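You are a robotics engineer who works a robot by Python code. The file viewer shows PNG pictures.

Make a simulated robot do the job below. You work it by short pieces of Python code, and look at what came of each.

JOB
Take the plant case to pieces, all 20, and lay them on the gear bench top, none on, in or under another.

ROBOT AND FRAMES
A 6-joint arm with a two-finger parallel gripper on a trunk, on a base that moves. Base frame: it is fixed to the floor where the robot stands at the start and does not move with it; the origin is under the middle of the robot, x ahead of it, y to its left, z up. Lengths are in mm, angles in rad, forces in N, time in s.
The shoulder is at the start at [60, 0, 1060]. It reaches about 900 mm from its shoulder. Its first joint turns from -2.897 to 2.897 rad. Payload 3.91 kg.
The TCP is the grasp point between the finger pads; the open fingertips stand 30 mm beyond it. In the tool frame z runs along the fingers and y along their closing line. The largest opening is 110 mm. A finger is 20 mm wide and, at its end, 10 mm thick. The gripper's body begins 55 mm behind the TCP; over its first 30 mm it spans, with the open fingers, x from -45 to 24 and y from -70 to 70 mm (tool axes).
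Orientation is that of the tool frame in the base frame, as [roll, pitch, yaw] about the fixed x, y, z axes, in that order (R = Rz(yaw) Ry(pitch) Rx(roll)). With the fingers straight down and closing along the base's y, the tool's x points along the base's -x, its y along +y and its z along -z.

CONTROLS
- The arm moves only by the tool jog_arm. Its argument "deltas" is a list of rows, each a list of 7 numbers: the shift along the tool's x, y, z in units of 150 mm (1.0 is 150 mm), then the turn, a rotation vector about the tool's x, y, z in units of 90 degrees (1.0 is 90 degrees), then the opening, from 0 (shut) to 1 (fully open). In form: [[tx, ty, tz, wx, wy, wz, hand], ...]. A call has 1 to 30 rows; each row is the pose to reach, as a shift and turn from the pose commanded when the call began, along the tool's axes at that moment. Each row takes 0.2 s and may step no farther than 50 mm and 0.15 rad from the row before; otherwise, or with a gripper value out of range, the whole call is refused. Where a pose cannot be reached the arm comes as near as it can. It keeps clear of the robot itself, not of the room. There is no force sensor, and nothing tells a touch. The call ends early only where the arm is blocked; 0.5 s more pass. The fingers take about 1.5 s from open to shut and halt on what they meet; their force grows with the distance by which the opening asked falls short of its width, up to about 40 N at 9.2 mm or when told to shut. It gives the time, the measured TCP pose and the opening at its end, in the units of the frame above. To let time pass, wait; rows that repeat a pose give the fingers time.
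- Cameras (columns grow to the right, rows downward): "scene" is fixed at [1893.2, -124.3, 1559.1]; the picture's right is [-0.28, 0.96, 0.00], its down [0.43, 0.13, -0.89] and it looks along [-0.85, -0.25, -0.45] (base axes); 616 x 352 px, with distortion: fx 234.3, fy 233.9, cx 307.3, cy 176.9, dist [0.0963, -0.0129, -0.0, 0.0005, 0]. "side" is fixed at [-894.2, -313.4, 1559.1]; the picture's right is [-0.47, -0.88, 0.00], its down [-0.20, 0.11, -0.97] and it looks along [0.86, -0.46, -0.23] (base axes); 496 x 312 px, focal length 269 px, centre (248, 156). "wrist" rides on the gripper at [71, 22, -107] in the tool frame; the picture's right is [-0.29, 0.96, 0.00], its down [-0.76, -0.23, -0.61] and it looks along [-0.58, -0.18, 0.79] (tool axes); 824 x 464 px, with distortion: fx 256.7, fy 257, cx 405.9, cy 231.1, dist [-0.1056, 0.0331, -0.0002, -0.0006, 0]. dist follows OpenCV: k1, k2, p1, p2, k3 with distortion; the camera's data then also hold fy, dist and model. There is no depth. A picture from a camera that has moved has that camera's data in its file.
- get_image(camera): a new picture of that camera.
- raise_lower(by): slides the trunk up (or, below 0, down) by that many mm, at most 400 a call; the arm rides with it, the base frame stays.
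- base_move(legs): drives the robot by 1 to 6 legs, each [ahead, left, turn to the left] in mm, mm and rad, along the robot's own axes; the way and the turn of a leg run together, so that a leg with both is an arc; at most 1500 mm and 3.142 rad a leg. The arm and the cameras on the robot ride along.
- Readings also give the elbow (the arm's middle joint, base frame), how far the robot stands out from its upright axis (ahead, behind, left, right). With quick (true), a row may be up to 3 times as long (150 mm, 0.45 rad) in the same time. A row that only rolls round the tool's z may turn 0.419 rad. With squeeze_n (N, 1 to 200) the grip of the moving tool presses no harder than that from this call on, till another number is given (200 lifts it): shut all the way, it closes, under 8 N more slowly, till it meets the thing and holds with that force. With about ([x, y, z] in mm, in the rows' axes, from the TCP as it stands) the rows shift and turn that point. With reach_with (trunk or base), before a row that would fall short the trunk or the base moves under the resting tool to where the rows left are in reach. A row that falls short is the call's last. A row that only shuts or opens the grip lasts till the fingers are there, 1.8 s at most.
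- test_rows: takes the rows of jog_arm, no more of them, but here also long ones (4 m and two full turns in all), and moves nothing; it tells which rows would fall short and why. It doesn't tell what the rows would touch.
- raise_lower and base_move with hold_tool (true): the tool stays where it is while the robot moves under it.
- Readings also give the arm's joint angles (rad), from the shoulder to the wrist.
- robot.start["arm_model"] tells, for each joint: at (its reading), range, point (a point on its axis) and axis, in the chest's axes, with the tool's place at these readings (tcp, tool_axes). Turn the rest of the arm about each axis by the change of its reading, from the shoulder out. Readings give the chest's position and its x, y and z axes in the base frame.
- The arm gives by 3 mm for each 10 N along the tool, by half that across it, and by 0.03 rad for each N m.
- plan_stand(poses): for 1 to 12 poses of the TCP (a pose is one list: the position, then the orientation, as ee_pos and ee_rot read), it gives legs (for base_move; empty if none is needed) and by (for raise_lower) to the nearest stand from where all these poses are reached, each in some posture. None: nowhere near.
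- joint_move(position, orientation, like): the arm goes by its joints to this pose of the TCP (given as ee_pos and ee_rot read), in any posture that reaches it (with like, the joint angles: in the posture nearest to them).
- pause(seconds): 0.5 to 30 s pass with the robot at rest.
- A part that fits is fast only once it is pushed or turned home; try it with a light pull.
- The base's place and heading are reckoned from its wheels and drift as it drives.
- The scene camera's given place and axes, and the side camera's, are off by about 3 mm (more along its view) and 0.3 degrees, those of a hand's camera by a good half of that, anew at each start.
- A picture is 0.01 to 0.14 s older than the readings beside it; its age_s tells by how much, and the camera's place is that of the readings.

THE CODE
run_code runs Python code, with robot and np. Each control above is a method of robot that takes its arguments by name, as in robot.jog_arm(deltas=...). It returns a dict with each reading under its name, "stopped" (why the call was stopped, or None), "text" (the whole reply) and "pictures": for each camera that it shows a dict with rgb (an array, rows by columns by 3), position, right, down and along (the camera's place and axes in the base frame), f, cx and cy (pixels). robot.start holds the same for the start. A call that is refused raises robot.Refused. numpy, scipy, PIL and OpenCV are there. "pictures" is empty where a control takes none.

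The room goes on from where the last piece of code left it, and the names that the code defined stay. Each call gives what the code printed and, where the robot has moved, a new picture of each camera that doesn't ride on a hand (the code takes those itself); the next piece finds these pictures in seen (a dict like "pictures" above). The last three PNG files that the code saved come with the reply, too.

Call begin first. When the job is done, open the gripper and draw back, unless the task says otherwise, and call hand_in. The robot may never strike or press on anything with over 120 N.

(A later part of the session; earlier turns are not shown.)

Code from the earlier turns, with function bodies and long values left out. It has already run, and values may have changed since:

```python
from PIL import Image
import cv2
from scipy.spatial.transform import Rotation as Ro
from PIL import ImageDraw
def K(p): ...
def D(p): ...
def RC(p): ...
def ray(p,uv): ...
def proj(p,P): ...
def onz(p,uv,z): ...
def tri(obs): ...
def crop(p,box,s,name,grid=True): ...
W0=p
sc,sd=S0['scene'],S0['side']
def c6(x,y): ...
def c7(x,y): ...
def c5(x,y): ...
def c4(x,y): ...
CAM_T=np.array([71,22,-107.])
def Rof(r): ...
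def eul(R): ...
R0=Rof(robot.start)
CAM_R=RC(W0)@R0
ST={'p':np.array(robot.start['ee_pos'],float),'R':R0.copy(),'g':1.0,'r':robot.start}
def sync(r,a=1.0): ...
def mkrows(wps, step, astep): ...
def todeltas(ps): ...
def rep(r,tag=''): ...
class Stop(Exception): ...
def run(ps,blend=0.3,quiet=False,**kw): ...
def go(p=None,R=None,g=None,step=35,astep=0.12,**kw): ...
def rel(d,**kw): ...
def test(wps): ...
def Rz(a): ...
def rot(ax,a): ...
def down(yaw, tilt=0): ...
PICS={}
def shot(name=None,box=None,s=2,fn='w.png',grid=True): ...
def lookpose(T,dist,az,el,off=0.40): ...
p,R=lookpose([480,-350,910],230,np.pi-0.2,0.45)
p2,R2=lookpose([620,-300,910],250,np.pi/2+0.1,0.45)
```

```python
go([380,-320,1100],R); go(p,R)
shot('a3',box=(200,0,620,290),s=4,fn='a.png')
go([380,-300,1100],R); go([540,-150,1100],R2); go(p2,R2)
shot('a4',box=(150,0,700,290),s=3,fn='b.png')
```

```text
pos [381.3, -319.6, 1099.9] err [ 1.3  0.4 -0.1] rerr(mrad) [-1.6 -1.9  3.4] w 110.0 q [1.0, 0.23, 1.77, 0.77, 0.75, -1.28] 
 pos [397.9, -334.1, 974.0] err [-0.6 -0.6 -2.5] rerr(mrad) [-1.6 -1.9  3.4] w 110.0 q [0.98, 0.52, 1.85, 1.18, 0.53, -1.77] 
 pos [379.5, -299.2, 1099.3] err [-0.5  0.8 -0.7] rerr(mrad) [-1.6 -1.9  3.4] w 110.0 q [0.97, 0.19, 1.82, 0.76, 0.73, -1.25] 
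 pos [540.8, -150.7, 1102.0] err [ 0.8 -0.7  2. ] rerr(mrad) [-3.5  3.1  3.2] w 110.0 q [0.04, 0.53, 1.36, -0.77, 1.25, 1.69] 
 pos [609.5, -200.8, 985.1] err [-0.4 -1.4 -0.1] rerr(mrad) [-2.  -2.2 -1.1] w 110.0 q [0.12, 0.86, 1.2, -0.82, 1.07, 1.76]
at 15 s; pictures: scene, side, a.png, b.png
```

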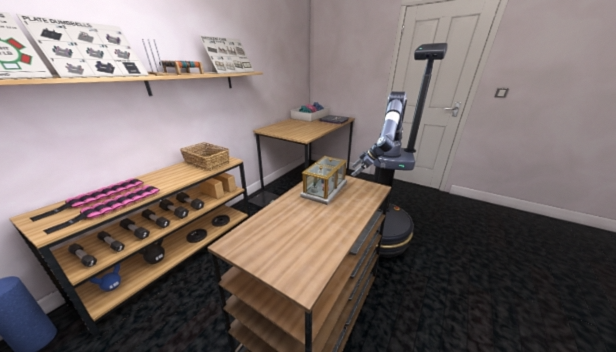

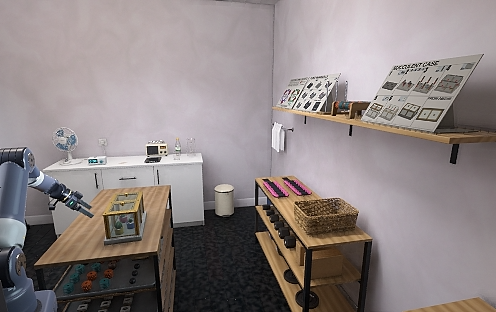

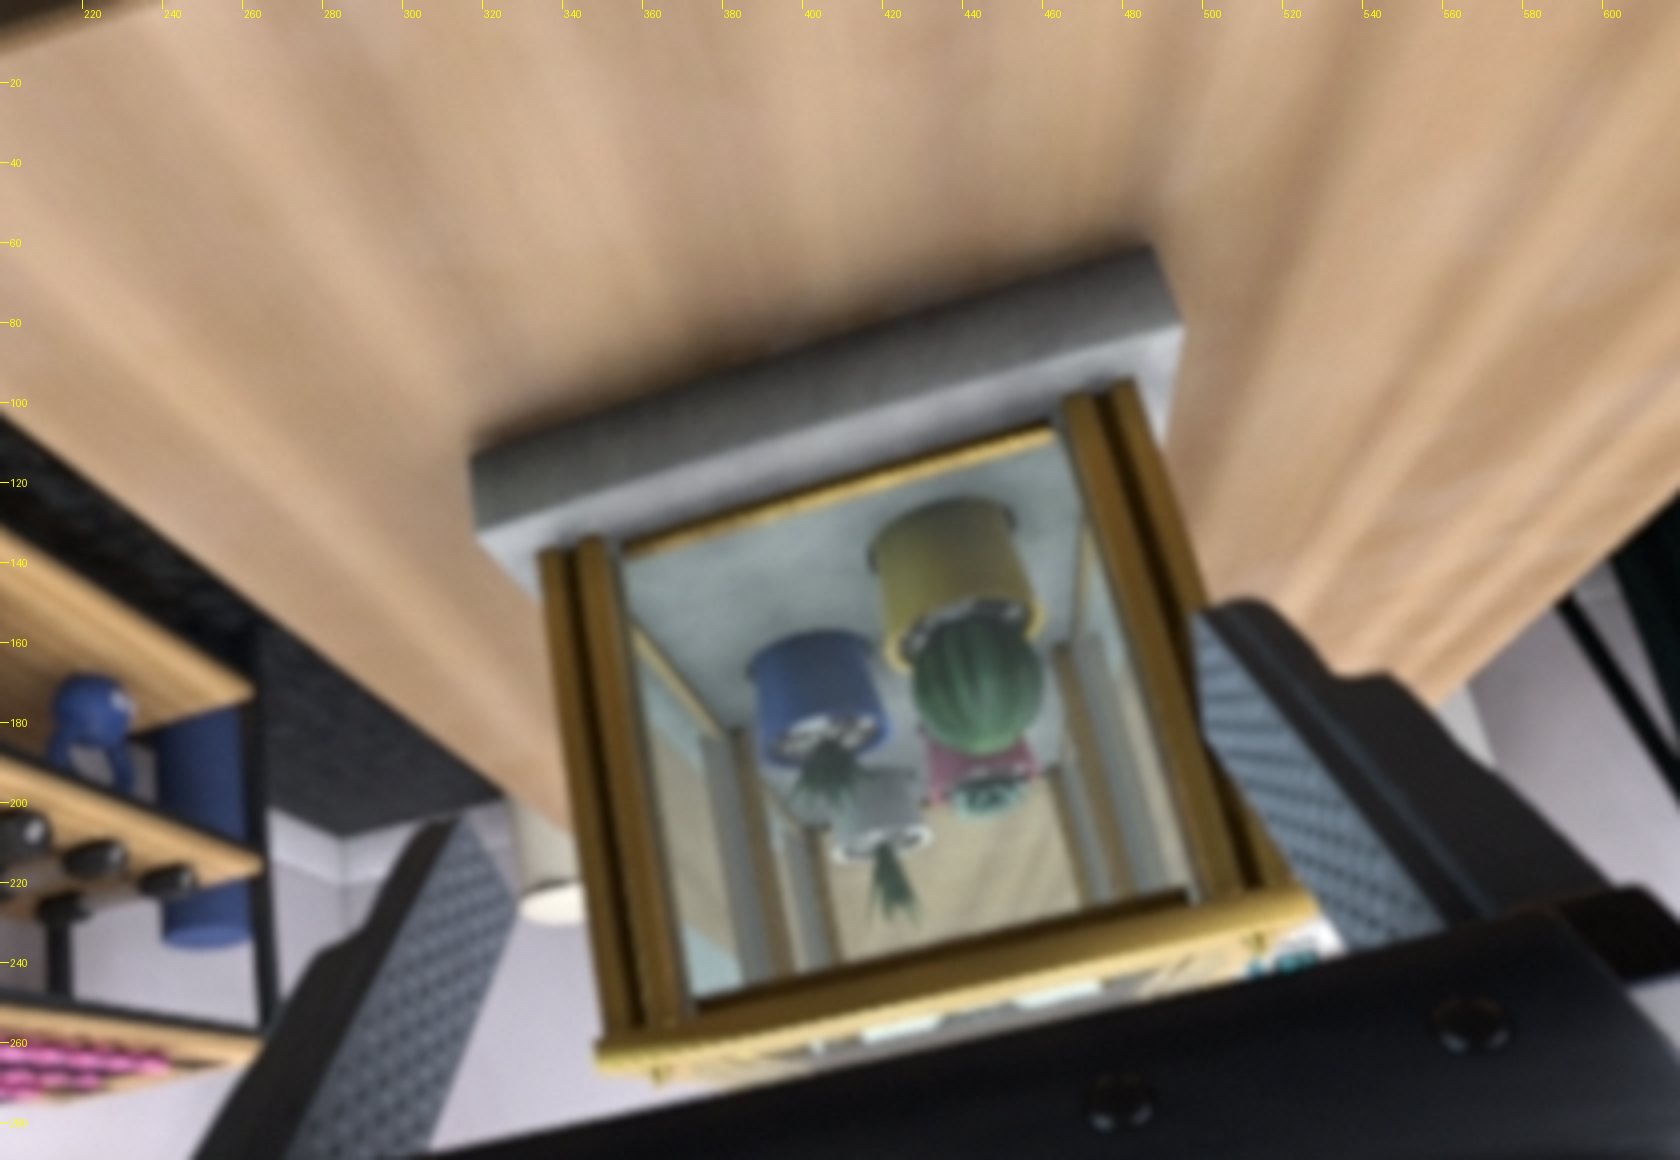

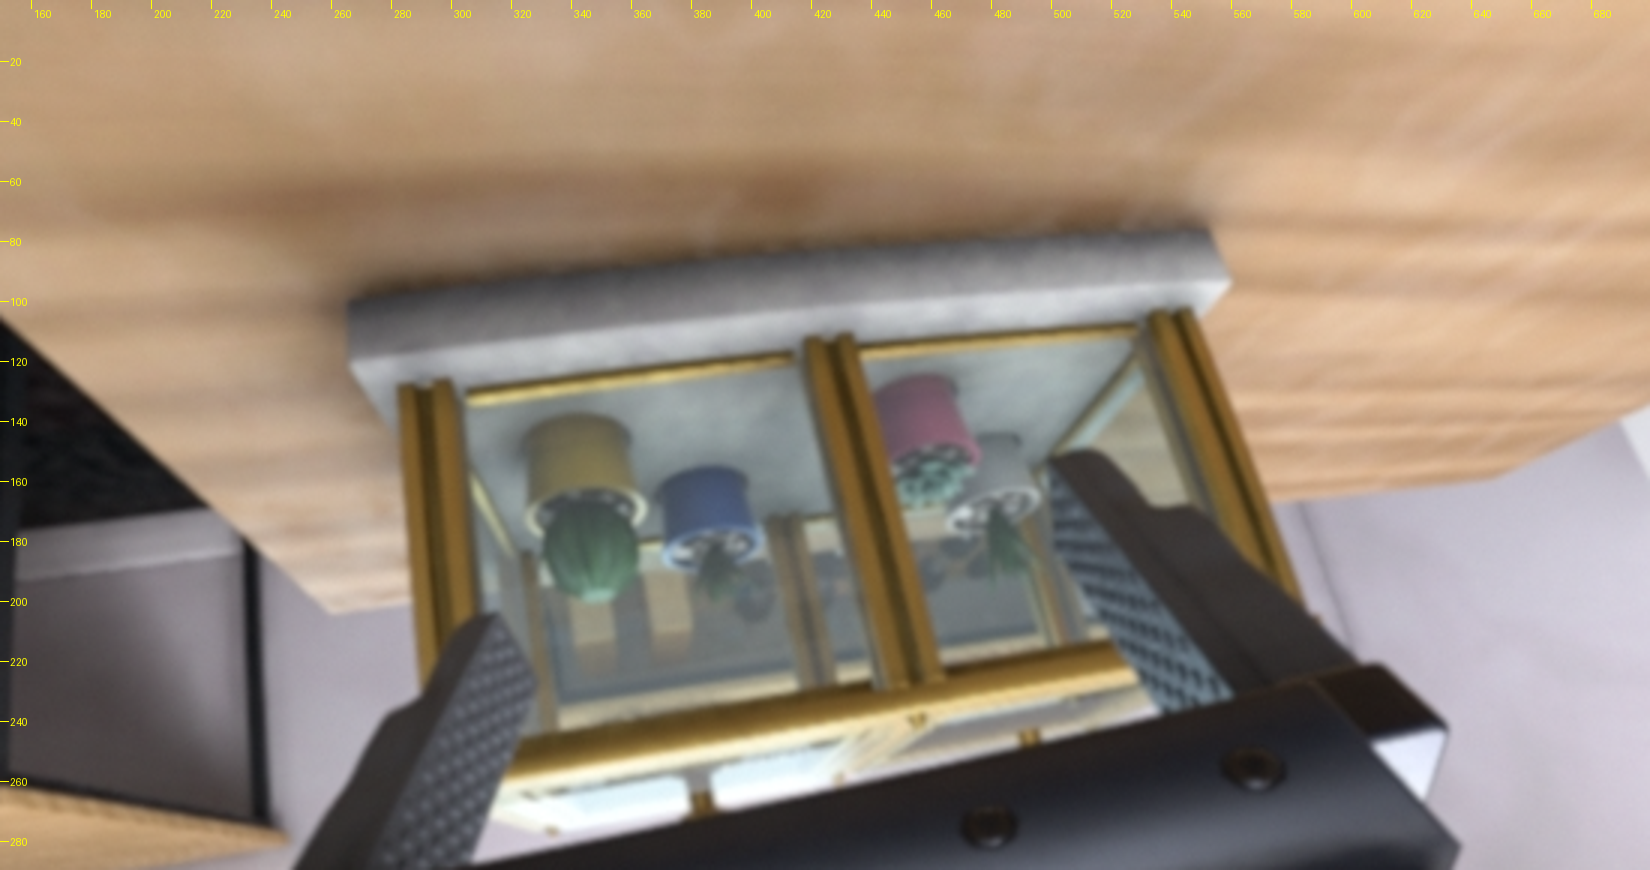

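```python
go([540,-150,1120],R2)
go([300,-300,1250],down(np.pi-0.8,-0.3))
r=robot.raise_lower(by=85); sync(r)
r=robot.base_move(legs=[[-75,-330,0]]); print(r['text']); sync(r)
T=np.array([-197,-1458,1557.])
ps,Rs=lookpose(T,450,np.pi/2-0.2,0.08); print(ps)
test([([60,-800,1450],down(np.pi/2,-1.0)),(ps,Rs)])
```

```text
pos [540.4, -148.9, 1120.6] err [0.4 1.1 0.6] rerr(mrad) [-4.  -2.4  2.9] w 110.0 q [0.03, 0.5, 1.34, -0.75, 1.28, 1.66] 
 pos [299.4, -299.7, 1250.1] err [-0.6  0.3  0.1] rerr(mrad) [ 3.8 -2.5 -4.2] w 110.0 q [0.92, 0.04, 1.37, 0.04, 1.42, -0.11] 
time_s: 23.1
ee_pos: [226.1, -628.8, 1334.5]
ee_rot: [3.139, 0.3, 2.339]
width: 110.0
joint angles: [0.916, 0.047, 0.0, 1.374, 0.037, 1.424, -0.11]
elbow: [-22.4, -318.4, 1512.0]
trunk travel left (down, up): [-585.0, 5.0]
robot x, y, heading: [-75.8, -331.7, -0.001]
stands out: [359.0, 296.0, 296.0, 358.0]
chest position: [-75.4, -328.2, 1145.3]
chest axes: [[1.0, 0.0041, 0.0], [-0.0041, 1.0, 0.0], [0.0, 0.0, 1.0]]
[ -133.3 -1143.5  1606.5]
would fall short: row 5, 6 (row 5: joint 3 at its end (1 is at the shoulder); short by 39.0 mm and 0.017 rad; no clear posture reaches the last pose from here; it does with the base 0.0 mm ahead and -450.0 to the left; with reach_with the robot looks for a place from which the rows are in reach)
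at 23 s; pictures: scene, side
```

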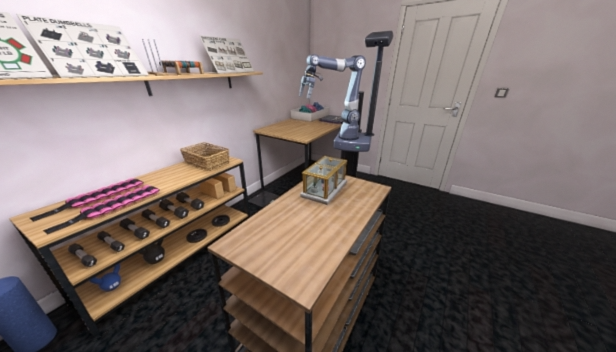

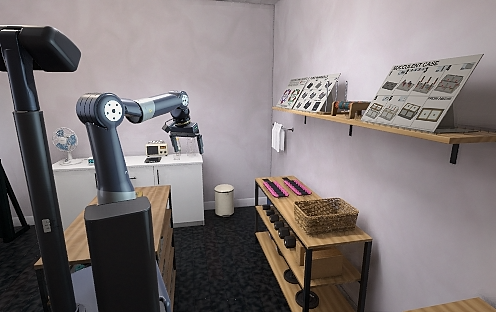

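```python
ps,Rs=lookpose(T,470,np.pi/2-0.2,-0.17); print(ps)
r=test([([60,-800,1450],down(np.pi/2,-1.0)),(ps,Rs)])
if 'every row' in r['text']:
    go([60,-800,1450],down(np.pi/2,-1.0)); go(ps,Rs)
    p=shot('sheet',fn=None)
    im=Image.fromarray(p['rgb']).crop((260,20,570,240)).rotate(180); im=im.resize((im.width*5,im.height*5),Image.BICUBIC).rotate(-14,Image.BICUBIC); im.save('a.png')
```

```text
[ -128.9 -1122.   1522.2]
would fall short: row 6 (row 6: joint 3 at its end (1 is at the shoulder); short by 52.0 mm and 0.052 rad; no clear posture reaches the last pose from here; it does with the base -141.0 mm ahead and -141.0 to the left; with reach_with the robot looks for a place from which the rows are in reach)
at 23 s; pictures: scene, side
```

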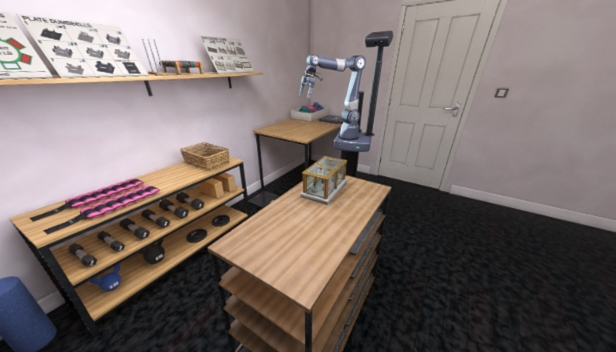

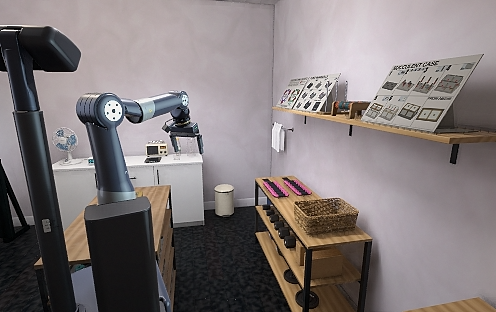

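```python
ps,Rs=lookpose(T,545,np.pi/2-0.2,-0.15); print(ps)
r=test([([60,-800,1450],down(np.pi/2,-1.0)),(ps,Rs)])
if 'every row' in r['text']:
    go([60,-800,1450],down(np.pi/2,-1.0)); go(ps,Rs)
    p=shot('sheet',fn=None)
    im=Image.fromarray(p['rgb']).crop((270,30,560,230)).rotate(180); im=im.resize((im.width*5,im.height*5),Image.BICUBIC).rotate(-14,Image.BICUBIC); im.save('a.png')
```

```text
[ -114.  -1048.7  1517.9]
every row is in reach
 pos [58.8, -800.3, 1449.5] err [-1.2 -0.3 -0.5] rerr(mrad) [ 5.  -2.5  0.1] w 110.0 q [1.33, 0.01, 1.31, -0.27, 0.85, 0.32] 
 pos [-112.4, -1046.9, 1518.3] err [1.6 1.8 0.4] rerr(mrad) [-3.6 -1.4  1.5] w 110.0 q [1.69, 0.71, 0.39, -0.13, 0.73, 0.12]
at 28 s; pictures: scene, side, a.png
```

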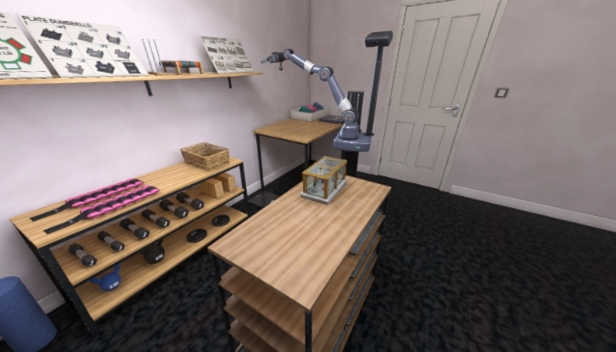

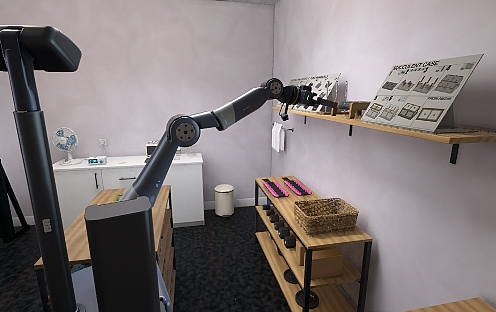

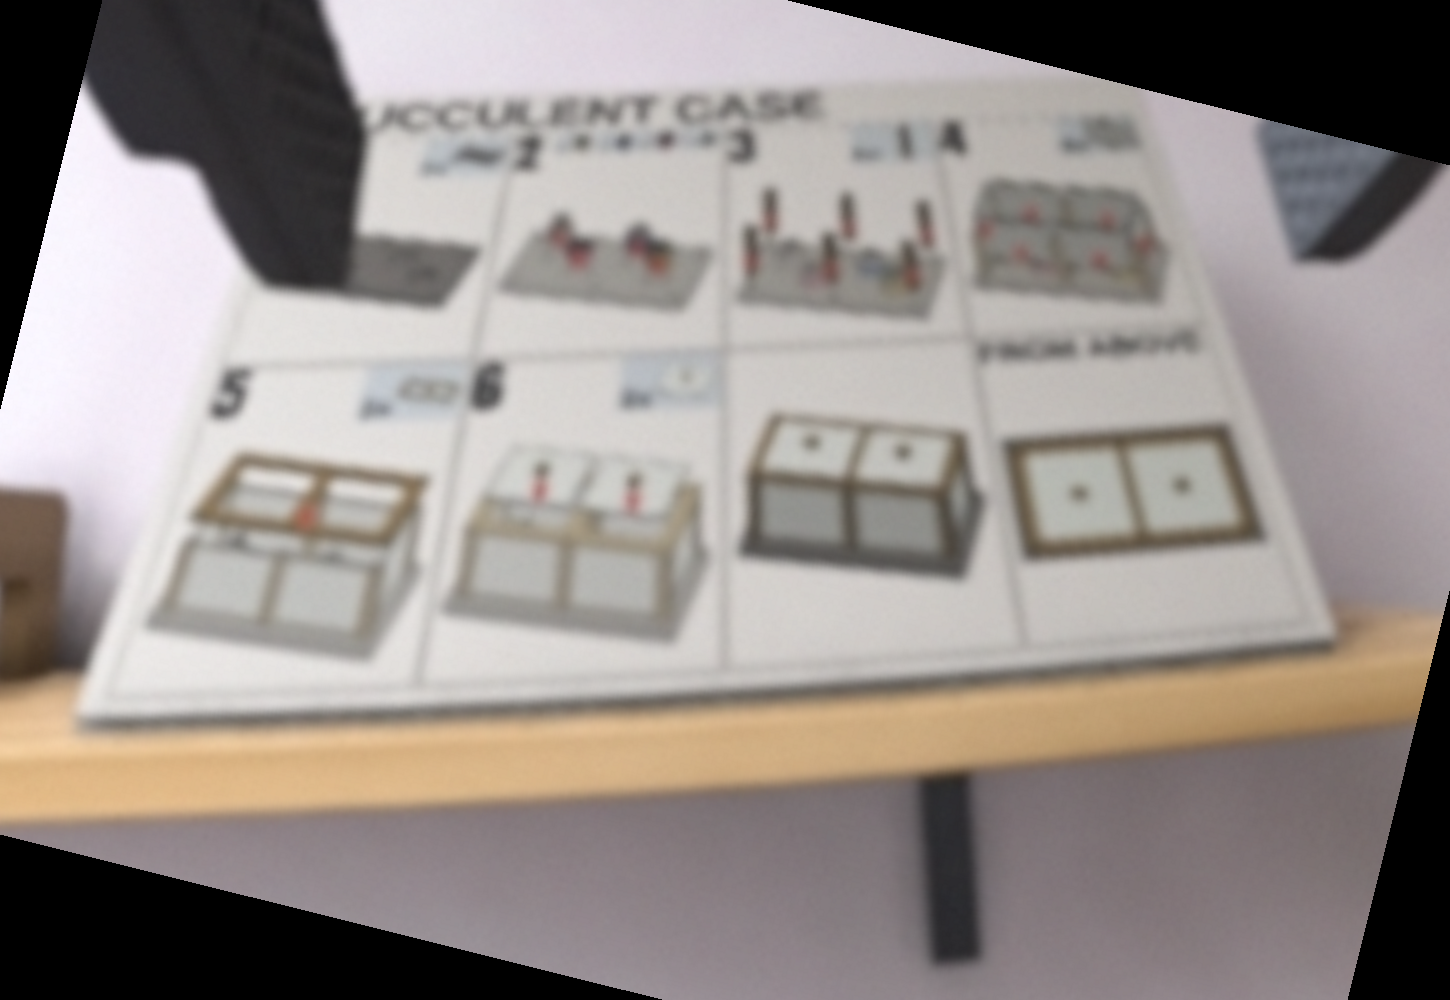

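```python
go([60,-800,1450],down(np.pi/2,-1.0)); go([226,-560,1334],down(np.pi-0.8,-0.3))
def cc(box,s): return lambda x,y:(box[0]+x/s-.5,box[1]+y/s-.5)
f1=cc((0,0),2);f3=cc((200,0),4);f4=cc((150,0),3)
A1,A2,A3,A4=[PICS[k] for k in('a1','a2','a3','a4')]
for n,o in [('hole mid R',[(A1,f1(711,462)),(A2,f1(686,359))]),('hole mid L',[(A1,f1(925,443)),(A2,f1(978,339)),(A4,f4(917,721))]),
 ('knob1',[(A1,f1(813,391)),(A2,f1(825,208))]),
 ('frame NR',[(A1,f1(620,237)),(A3,f3(598,1062))]),('frame NL',[(A1,f1(978,203)),(A3,f3(1318,910))]),
 ('base top NR',[(A1,f1(648,131)),(A3,f3(478,535))]),('base top NL',[(A1,f1(930,104)),(A3,f3(1184,322)),(A4,f4(350,363))]),
 ('base bot NL',[(A3,f3(1150,243)),(A4,f4(347,303))])]:
    print(n,*tri(o))
print(onz(A4,[f4(1232,280)],842),onz(A1,[f1(648,259),f1(953,231)],984),onz(A2,[f1(735,543)],984))
for k in PICS:
    p=PICS[k]
    if 'ee' in p: print(k,p['ee'][1].T@(p['position']-p['ee'][0]),1000*Ro.from_matrix(CAM_R.T@RC(p)@p['ee'][1]).as_rotvec())
```

```text
pos [60.3, -798.6, 1449.9] err [ 0.3  1.4 -0.1] rerr(mrad) [-0.  -1.9  1.2] w 110.0 q [1.33, 0.01, 1.32, -0.28, 0.85, 0.32] 
 pos [224.1, -558.8, 1333.7] err [-1.9  1.2 -0.3] rerr(mrad) [-2.3  3.8  1.1] w 110.0 q [0.76, -0.09, 1.5, -0.02, 1.44, 0.04] 
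hole mid R [ 612.9 -446.3  983.2] [array([ 0.3, -0.1]), array([-0.5,  0.1])]
hole mid L [ 642.6 -314.8  984.7] [array([0.5, 0.7]), array([-0.5, -0.1]), array([-0.6, -0.5])]
knob1 [ 562.  -365.4 1004.1] [array([ 0.4, -0. ]), array([-0.6,  0. ])]
frame NR [ 468.6 -423.8  982.2] [array([-0.2, -0. ]), array([ 0.2, -0.1])]
frame NL [ 501.6 -273.   983.9] [array([ 0.2, -0. ]), array([-0.2,  0. ])]
base top NR [ 457.7 -429.8  850.6] [array([-0.3, -0.1]), array([ 0.4, -0.1])]
base top NL [ 496.7 -262.   848.1] [array([0.3, 0.5]), array([-0.3, -0.8]), array([-0. ,  0.5])]
base bot NL [ 496.8 -262.5  824.8] [array([ 0.3, -0.6]), array([0.5, 0.4])]
[[ 804.  -338.6  842. ]] [[ 481.  -416.5  984. ]
 [ 510.9 -285.   984. ]] [[ 745.3 -476.7  984. ]]
a1 [  72.5   19.7 -107.9] [ 0.4 -1.1 -1.3]
a2 [  72.    20.8 -107.8] [-0.9  2.6 -3.8]
a3 [  69.    20.7 -109.6] [-0.7 -0.7 -1.4]
a4 [  70.4   22.7 -106.6] [-2.3  0.1 -2.1]
sheet [  69.6   20.9 -105.7] [-2.5 -1.5 -1.7]
at 34 s; pictures: scene, side
```

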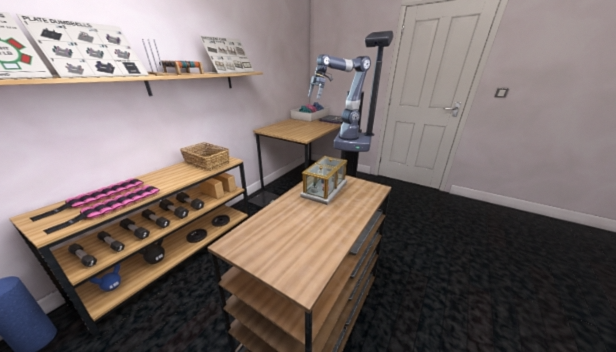

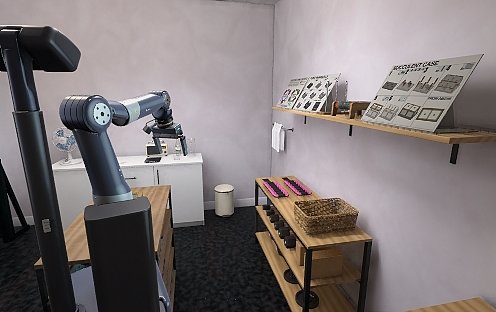

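```python
BA=-0.285; BO=np.array([330,-479,0.])
def W(u,v,z=0): return BO+Rz(BA)@np.array([u,v,z],float)
def B(P): return (np.array(P,float).reshape(-1,3)-BO)@Rz(BA)
X,e=tri([(W0,(1372/2,521/2)),(A1,(1383/2,381/2)),(A2,(1442/2,410/2))]); print(X,e,B(X))
print(B(onz(W0,[(1372/2,521/2),(1530/2,520/2),(1647/2,275/2)],X[2])))
im=Image.fromarray(seen['scene']['rgb']).resize((1848,1056),Image.BICUBIC); d=ImageDraw.Draw(im)
for (u,v) in [(-431,880),(0,880),(258,850),(700,850),(1000,850),(500,1250)]:
    c=[W(u+296*np.cos(t),v+296*np.sin(t),0) for t in np.linspace(0,6.283,40)]
    d.line([tuple(x) for x in (proj(sc,c)+.5)*3],fill='red')
im.save('a.png')
```

```text
[2004.1 1382.6    3.2] [array([-0.4, -0.5]), array([0.1, 0.7]), array([ 0.2, -0.3])] [[1083.2 2257.2    3.2]]
[[1088.2 2263.6    3.2]
 [1084.1 2818.3    3.2]
 [ 209.4 2239.9    3.2]]
at 34 s; pictures: a.png
```

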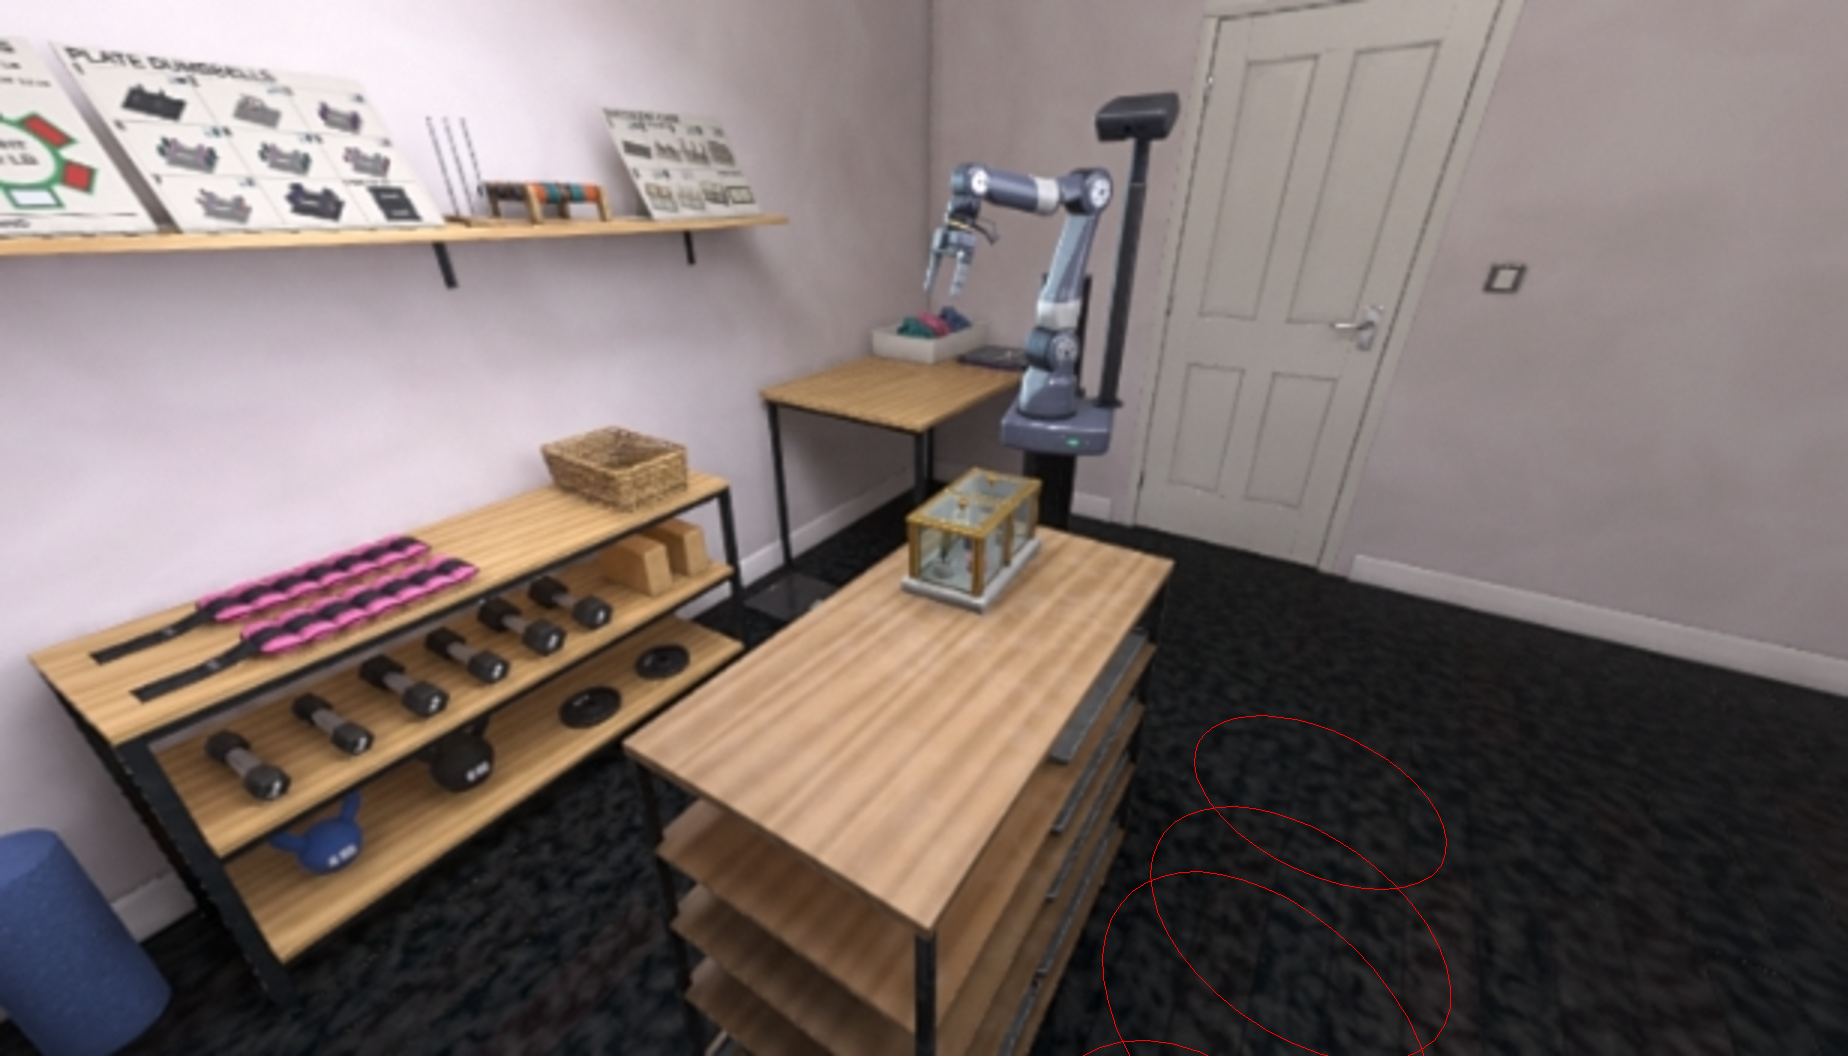

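```python
def rpose(): return np.array(ST['r']['robot x, y, heading'],float)
def legto(cur,tgt):
    d=Rz(-cur[2])@np.r_[np.array(tgt[:2])-cur[:2],0]
    return [float(d[0]),float(d[1]),0.0]
def drive(u,v,**kw):
    cur=rpose(); r=robot.base_move(legs=[legto(cur,W(u,v))],**kw); sync(r)
    print('base',r['robot x, y, heading'],'uv',B(np.r_[rpose()[:2],0])[0,:2],r['stopped']); 
    if r['stopped']: print(r['text']); raise Stop(r['stopped'])
    return r
def turn(h):
    r=robot.base_move(legs=[[0,0,float(h-rpose()[2])]]); sync(r); print(r['robot x, y, heading'],r['stopped'])
go([300,-340,1300],down(np.pi,0))
drive(-431,920); turn(BA-np.pi/2); drive(300,920)
print(ST['r']['text'])
```

```text
pos [300.1, -339.3, 1300.8] err [0.1 0.7 0.8] rerr(mrad) [-0.6  4.   3.6] w 110.0 q [0.04, 0.02, 1.47, 0.0, 1.66, -0.04] 
base [167.2, 539.1, 0.028] uv [-442.5  931.3] None
[165.3, 537.1, -1.795] None
base [883.5, 316.8, -1.799] uv [307.4 919.3] None
time_s: 49.9
ee_pos: [788.2, -44.2, 1301.0]
ee_rot: [-3.141, -0.004, 1.343]
width: 110.0
joint angles: [0.04, 0.024, 0.0, 1.468, 0.0, 1.653, -0.038]
elbow: [873.2, 281.0, 1508.9]
trunk travel left (down, up): [-585.0, 5.0]
robot x, y, heading: [883.5, 316.8, -1.799]
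stands out: [421.0, 296.0, 296.0, 296.0]
chest position: [884.9, 316.9, 1145.5]
chest axes: [[-0.2258, -0.9742, -0.0002], [0.9742, -0.2258, -0.0001], [0.0001, -0.0002, 1.0]]
at 50 s; pictures: scene, side
```

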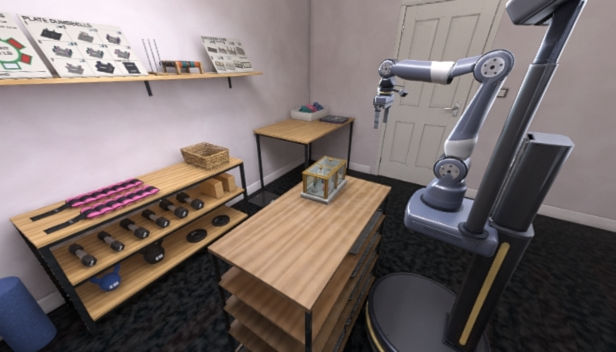

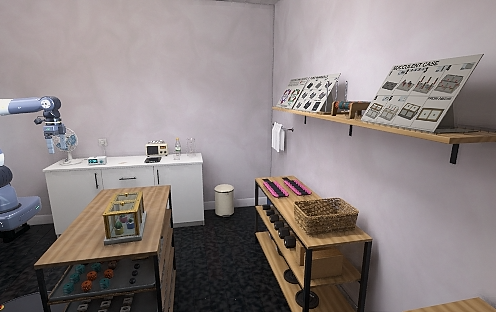

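```python
ZT=823.
def ortho(p,z,box,s=1.5,fn='o.png',grid=50,Wf=None):
    # box=(u0,u1,v0,v1); picture: u to the right, v upward
    Wf=Wf or (lambda P:BO+P@Rz(BA).T)
    u0,u1,v0,v1=box
    U,V=np.meshgrid(u0+(np.arange(int((u1-u0)*s))+.5)/s,v1-(np.arange(int((v1-v0)*s))+.5)/s)
    P=Wf(np.c_[U.ravel(),V.ravel(),np.full(U.size,z)])
    c=(P-p['position'])@RC(p).T
    x=c[:,0]/c[:,2];y=c[:,1]/c[:,2];r2=x*x+y*y;k1,k2,p1,p2,k3=D(p)
    f=1+k1*r2+k2*r2*r2
    xd=x*f+2*p1*x*y+p2*(r2+2*x*x);yd=y*f+p1*(r2+2*y*y)+2*p2*x*y
    mx=(p['f']*xd+p['cx']);my=(p.get('fy',p['f'])*yd+p['cy']);mx[c[:,2]<=1]=-10
    a=cv2.remap(p['rgb'],mx.reshape(U.shape).astype('f4'),my.reshape(U.shape).astype('f4'),cv2.INTER_CUBIC)
    if not fn: return a
    im=Image.fromarray(a);d=ImageDraw.Draw(im)
    for u in np.arange(np.ceil(u0/grid)*grid,u1,grid):
        d.text(((u-u0)*s+2,2),'%d'%u,fill='red')
        for v in np.arange(np.ceil(v0/grid)*grid,v1,grid):
            X,Y=(u-u0)*s,(v1-v)*s; d.line([X-3,Y,X+3,Y],fill='red');d.line([X,Y-3,X,Y+3],fill='red')
    for v in np.arange(np.ceil(v0/grid)*grid,v1,grid): d.text((2,(v1-v)*s-12),'%d'%v,fill='red')
    if fn!=1: im.save(fn)
    return im
def dn(a=np.pi/2,t=0): return down(BA+a,t)   # camera side azimuth in bench axes
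go(W(400,520,1330),dn(np.pi/2+0.29,0.1))
p=shot('b1',fn='a.png')
ortho(p,ZT,(-50,1030,-50,570),1.5,'b.png');
```

```text
pos [859.9, -92.7, 1329.2] err [-0.2 -0.3 -0.8] rerr(mrad) [-2.   3.6 -3.4] w 110.0 q [-0.2, 0.18, 1.22, -0.01, 1.83, -0.03]
at 51 s; pictures: scene, side, a.png, b.png
```

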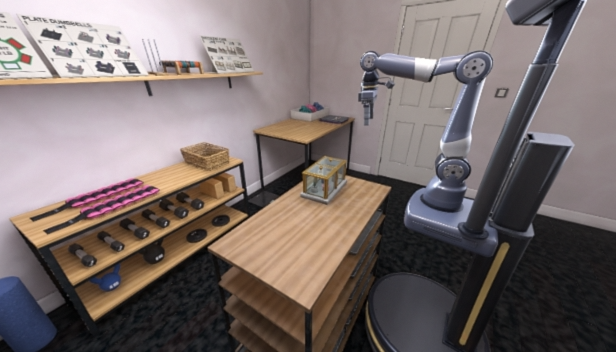

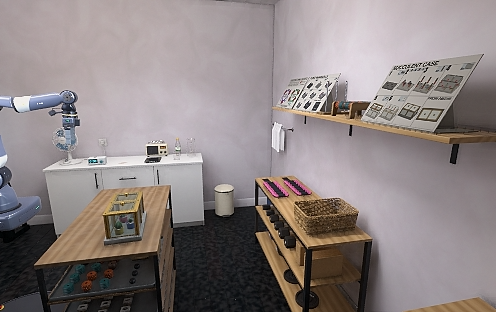

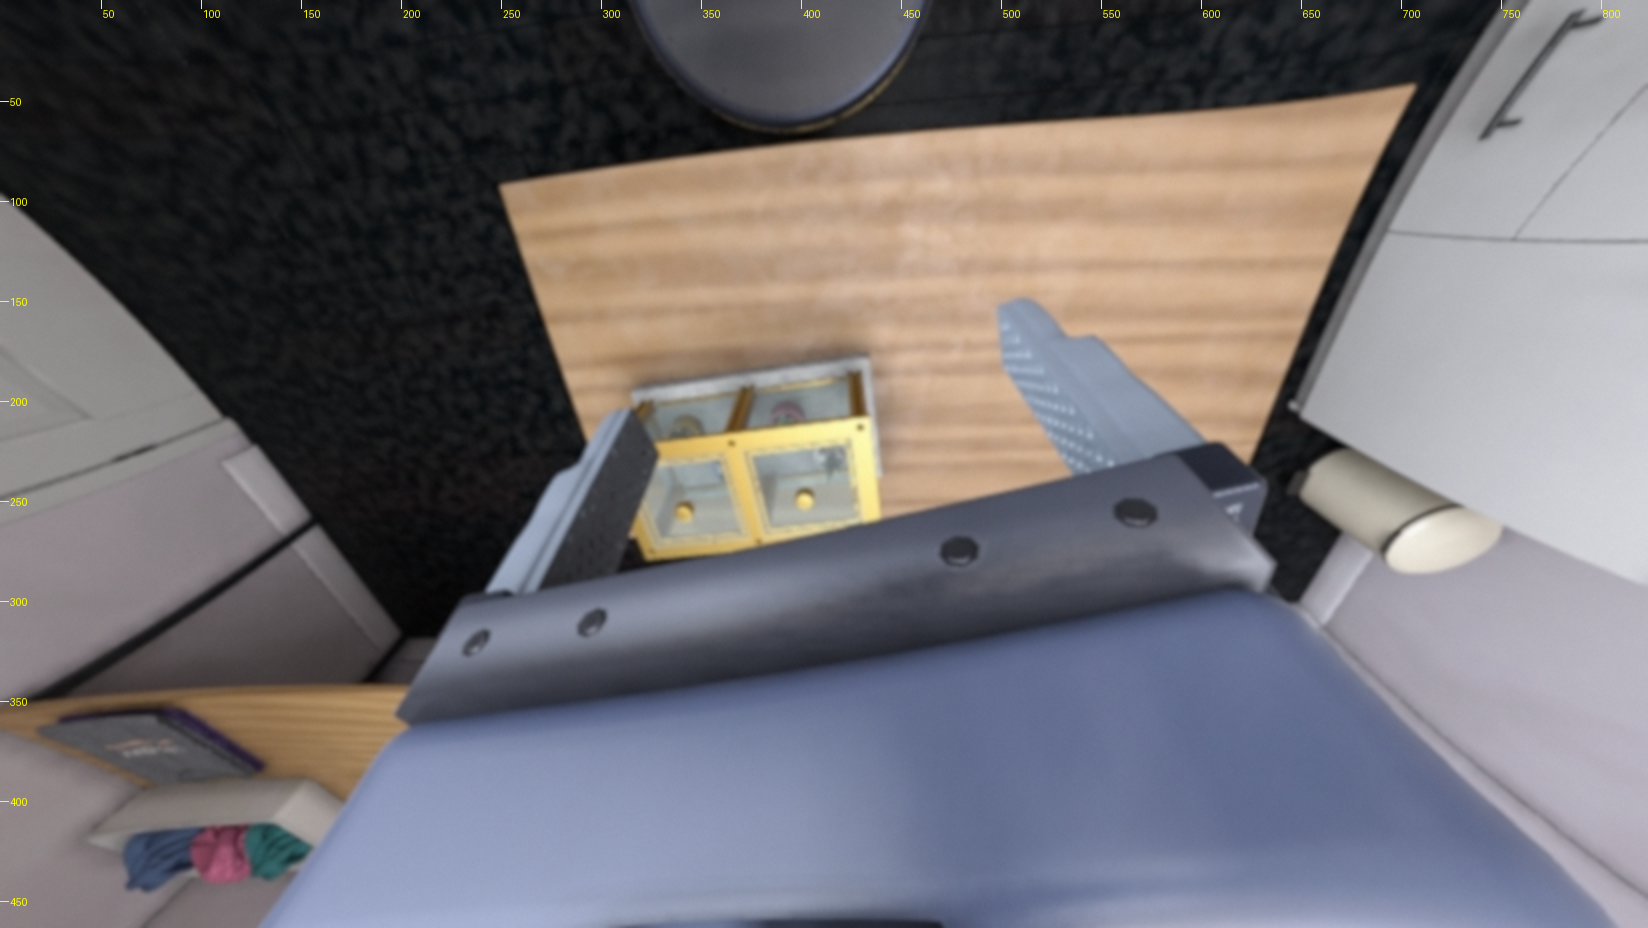

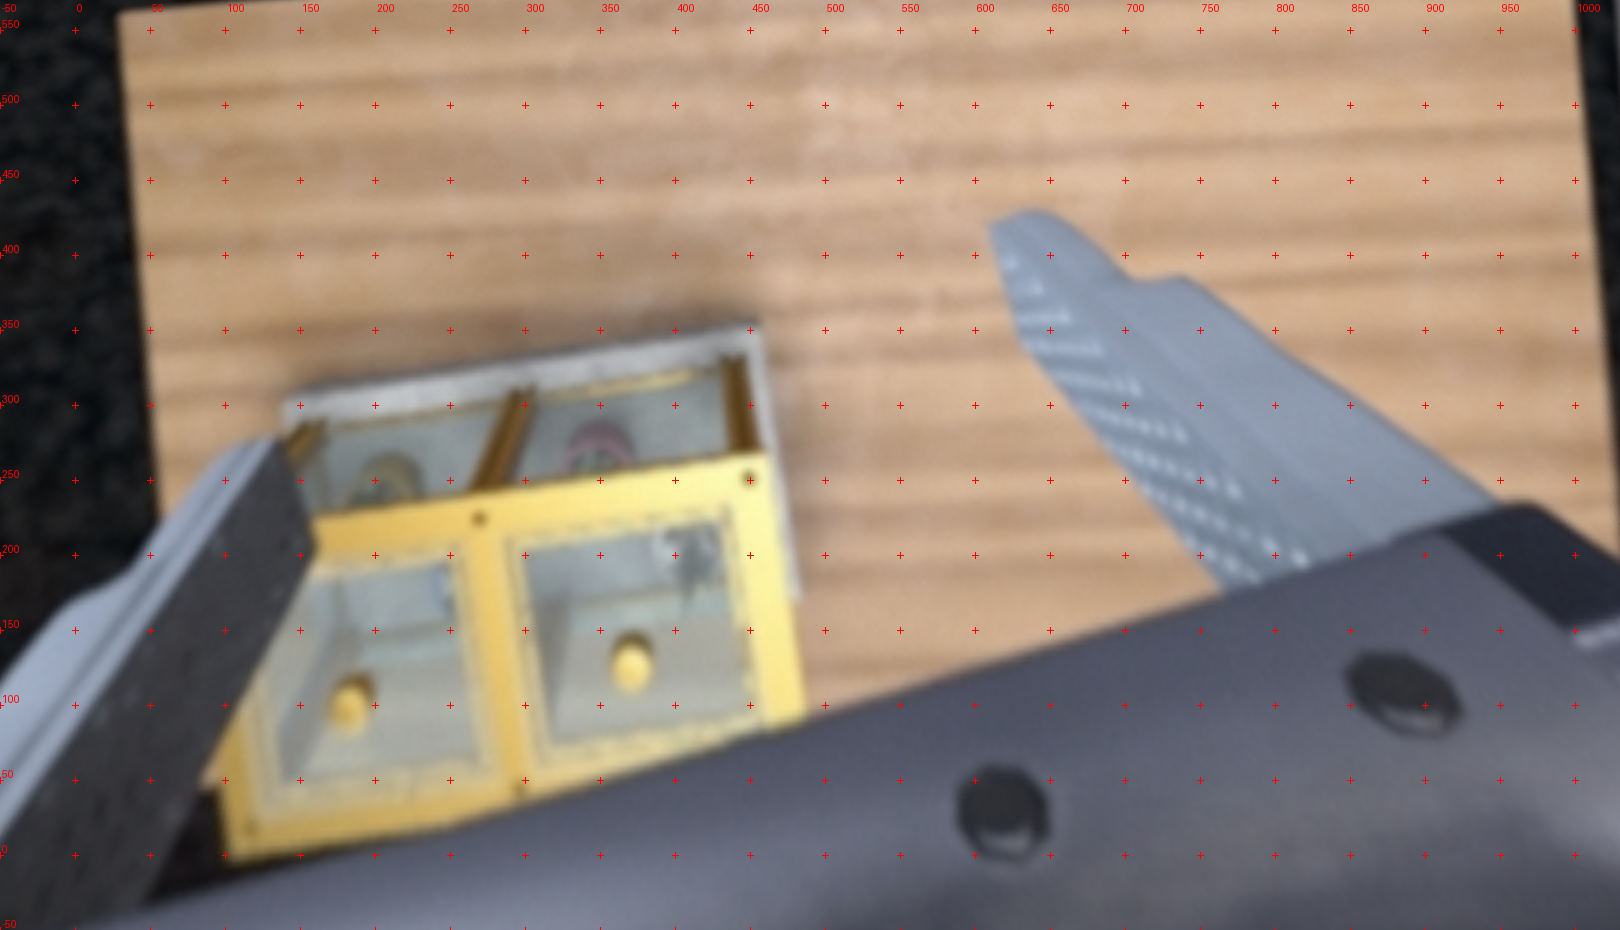

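```python
from scipy.optimize import least_squares
from scipy.ndimage import map_coordinates, gaussian_filter1d
BL,BW=970.,515.
GM=np.zeros((464,824),np.uint8)
cv2.fillPoly(GM,[np.array([(120,464),(190,350),(225,292),(270,228),(305,197),(325,198),(338,228),(318,280),(525,230),(492,190),(492,143),(520,142),(555,162),(612,214),(642,240),(645,290),(824,440),(824,464)])],1)
def edgepts(p,search,edges='LNFR'):
    out=[]
    img=p['rgb'][:,:,0].astype(float)
    E={'L':((0,BW),(1,0),(0,1),BL),'R':((0,0),(1,0),(0,-1),BL),'N':((0,0),(0,1),(-1,0),BW),'F':((BL,0),(0,1),(1,0),BW)}
    t=np.arange(-search-8,search+8.01,0.5)
    for k in edges:
        o,a,n,L=E[k];o,a,n=map(np.array,(o,a,n))
        for s in np.arange(15,L-10,10):
            uv=o+a*s+t[:,None]*n
            P=BO+np.c_[uv,np.full(len(t),ZT)]@Rz(BA).T
            c=(P-p['position'])@RC(p).T
            if c[:,2].min()<20 or np.abs(c[:,:2]/c[:,2:]).max()>2: continue
            q=proj(p,P)
            if q[:,0].min()<2 or q[:,0].max()>821 or q[:,1].min()<2 or q[:,1].max()>461: continue
            if GM[q[:,1].astype(int),q[:,0].astype(int)].any(): continue
            I=map_coordinates(img,[q[:,1],q[:,0]],order=1)
            g=-gaussian_filter1d(I,3,order=1); i=16+np.argmax(g[16:-16])
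            if I[i-14]-I[i+14]<70 or I[i+14]>70 or i<=16 or i>=len(t)-17: continue
            den=g[i-1]-2*g[i]+g[i+1]; x=t[i]+(0.25*(g[i-1]-g[i+1])/den if den<0 else 0)
            out.append((k,W(*(o+a*s+x*n),ZT)))
    return out
def locate(ps,searches=(40,12,6),apply=True):
    global BO,BA
    if isinstance(ps,dict): ps=[ps]
    old=(BO.copy(),BA); c0=W(BL/2,BW)
    for se in searches:
        pts=sum([edgepts(p,se) for p in ps],[])
        P=np.array([x[1] for x in pts]);ks=np.array([x[0] for x in pts])
        def res(x,full=True):
            b=(P-np.r_[x[:2],0])@Rz(x[2]/1000)
            r=np.where(ks=='L',b[:,1]-BW,np.where(ks=='R',b[:,1],np.where(ks=='N',b[:,0],b[:,0]-BL)))
            return np.r_[r,1e-3*(x-x0)] if full else r
        x0=np.r_[BO[:2],BA*1000]
        x=least_squares(res,x0,loss='soft_l1',f_scale=1.0).x
        BO=np.r_[x[:2],0];BA=x[2]/1000
    r=res(x,False)
    print('locate: shift',(W(BL/2,BW)-c0)@Rz(BA),'dang %.4f'%(BA-old[1]),{k:(int((ks==k).sum()),round(float(np.median(r[ks==k])),1),round(float(np.std(r[ks==k])),1)) for k in 'LNFR' if (ks==k).any()},'robot uv',B(np.r_[rpose()[:2],0])[0,:2],'hd %.3f'%(rpose()[2]-BA+np.pi/2))
    if not apply: BO,BA=old
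p=PICS['b1']
Q=onz(p,[f1(498,184),f1(1417,84)],ZT); print(np.linalg.norm(Q[1]-Q[0]))
BA=np.arctan2(*(Q[1]-Q[0])[[1,0]]); BO=Q[0]-Rz(BA)@np.array([0,BW,ZT])
locate(p,(12,6))
```

```text
966.1979031675098
locate: shift [-1.4  0.1  0. ] dang 0.0012 {'L': (95, 0.0, 0.2), 'N': (28, 0.7, 0.3), 'F': (41, -0.5, 0.4)} robot uv [310.6 846.5] hd -0.031
at 51 s; pictures: none, as the robot has not moved
```

```python
RAW=[]
def rec(p):
    RAW.append((ST['p'].copy(),ST['R'].copy(),p['ee'],np.array(p['position']),RC(p)))
for n,(u,v,z,a,t) in {'b2':(260,300,1130,np.pi/2+0.35,0.0),'b3':(330,230,1100,np.pi/2+0.35,0.0),'b4':(190,230,1100,np.pi/2+0.35,0.0),'b5':(120,430,1000,np.pi/2+0.3,0.2)}.items():
    if n=='b5': go(W(150,430,1100))
    go(W(u,v,z),dn(a,t),blend=0); p=shot(n,fn=None); rec(p)
    locate(p,(8,),apply=False)
for c,Rc,ee,cp,cR in RAW: print('cam-cmd',Rc.T@(cp-c),1000*Ro.from_matrix(CAM_R.T@cR@Rc).as_rotvec(),' cam-ee',ee[1].T@(cp-ee[0]))
ortho(PICS['b2'],984,(60,460,60,300),4,'a.png',grid=20)
p=PICS['b5']
tips=np.array([[x,y,30] for y in(-55,55) for x in(-10,10)]+[[x,y,0] for y in(-55,55) for x in(-10,10)])
pc=dict(p,position=CAM_T,right=CAM_R[0],down=CAM_R[1],along=CAM_R[2])
im=crop(p,(260,130,580,290),5,'b.png');d=ImageDraw.Draw(im)
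for q in proj(pc,tips):
    x,y=(q-[260,130]+.5)*5; d.ellipse([x-3,y-3,x+3,y+3],fill='red')
im.save('b.png')
```

```text
pos [725.9, -209.5, 1129.3] err [-0.9 -0.3 -0.7] rerr(mrad) [ 0.1 -0.6 -2.8] w 110.0 q [0.07, 0.59, 1.28, 0.0, 1.27, -0.45] 
locate: shift [ 0.6 -3.2  0. ] dang -0.0029 {'N': (34, -0.0, 0.1), 'R': (2, -0.0, 0.1)} robot uv [309.1 849.1] hd -0.028
 pos [780.8, -291.9, 1099.0] err [-1.  -0.4 -1. ] rerr(mrad) [ 1.4 -2.4 -2.8] w 110.0 q [-0.06, 0.8, 1.02, 0.0, 1.32, -0.32] 
locate: shift [ 2.2 -3.5  0. ] dang -0.0072 {'N': (11, 0.1, 0.3)} robot uv [306.  848.7] hd -0.022
 pos [643.7, -264.7, 1100.1] err [-0.8 -0.6  0.1] rerr(mrad) [ 1.4 -2.4 -2.8] w 110.0 q [0.18, 0.83, 0.96, 0.0, 1.34, -0.56] 
locate: shift [ 0.5 -3.   0. ] dang -0.0037 {'N': (27, -0.0, 0.1), 'R': (5, 0.3, 0.9)} robot uv [308.9 848.8] hd -0.028
 pos [645.1, -60.0, 1099.6] err [ 0.7  0.2 -0.4] rerr(mrad) [ 0.4 -2.6 -2.8] w 110.0 q [0.39, 0.39, 1.68, 0.0, 1.07, -0.77] 
 pos [614.9, -55.0, 1000.8] err [-0.1 -0.7  0.8] rerr(mrad) [0.8 1.7 0.5] w 110.0 q [0.39, 0.67, 1.62, -0.16, 1.0, -0.62] 
locate: shift [-0.2 -0.7  0. ] dang -0.0008 {'L': (39, -0.0, 0.1), 'N': (12, -0.0, 0.1)} robot uv [310.5 847. ] hd -0.030
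cam-cmd [  69.2   19.9 -105.7] [ 1.5 -0.9 -2.7]  cam-ee [  69.4   20.8 -106.4]
cam-cmd [  68.6   20.2 -108. ] [ 1.3 -3.4 -2.4]  cam-ee [  68.9   21.3 -108.9]
cam-cmd [  69.9   21.  -107.7] [ 2.6 -2.3 -2.7]  cam-ee [  70.5   21.9 -107.5]
cam-cmd [  70.2   21.8 -108.9] [-0.9 -1.7 -2.8]  cam-ee [  70.8   21.8 -108. ]
at 60 s; pictures: scene, side, a.png, b.png
```

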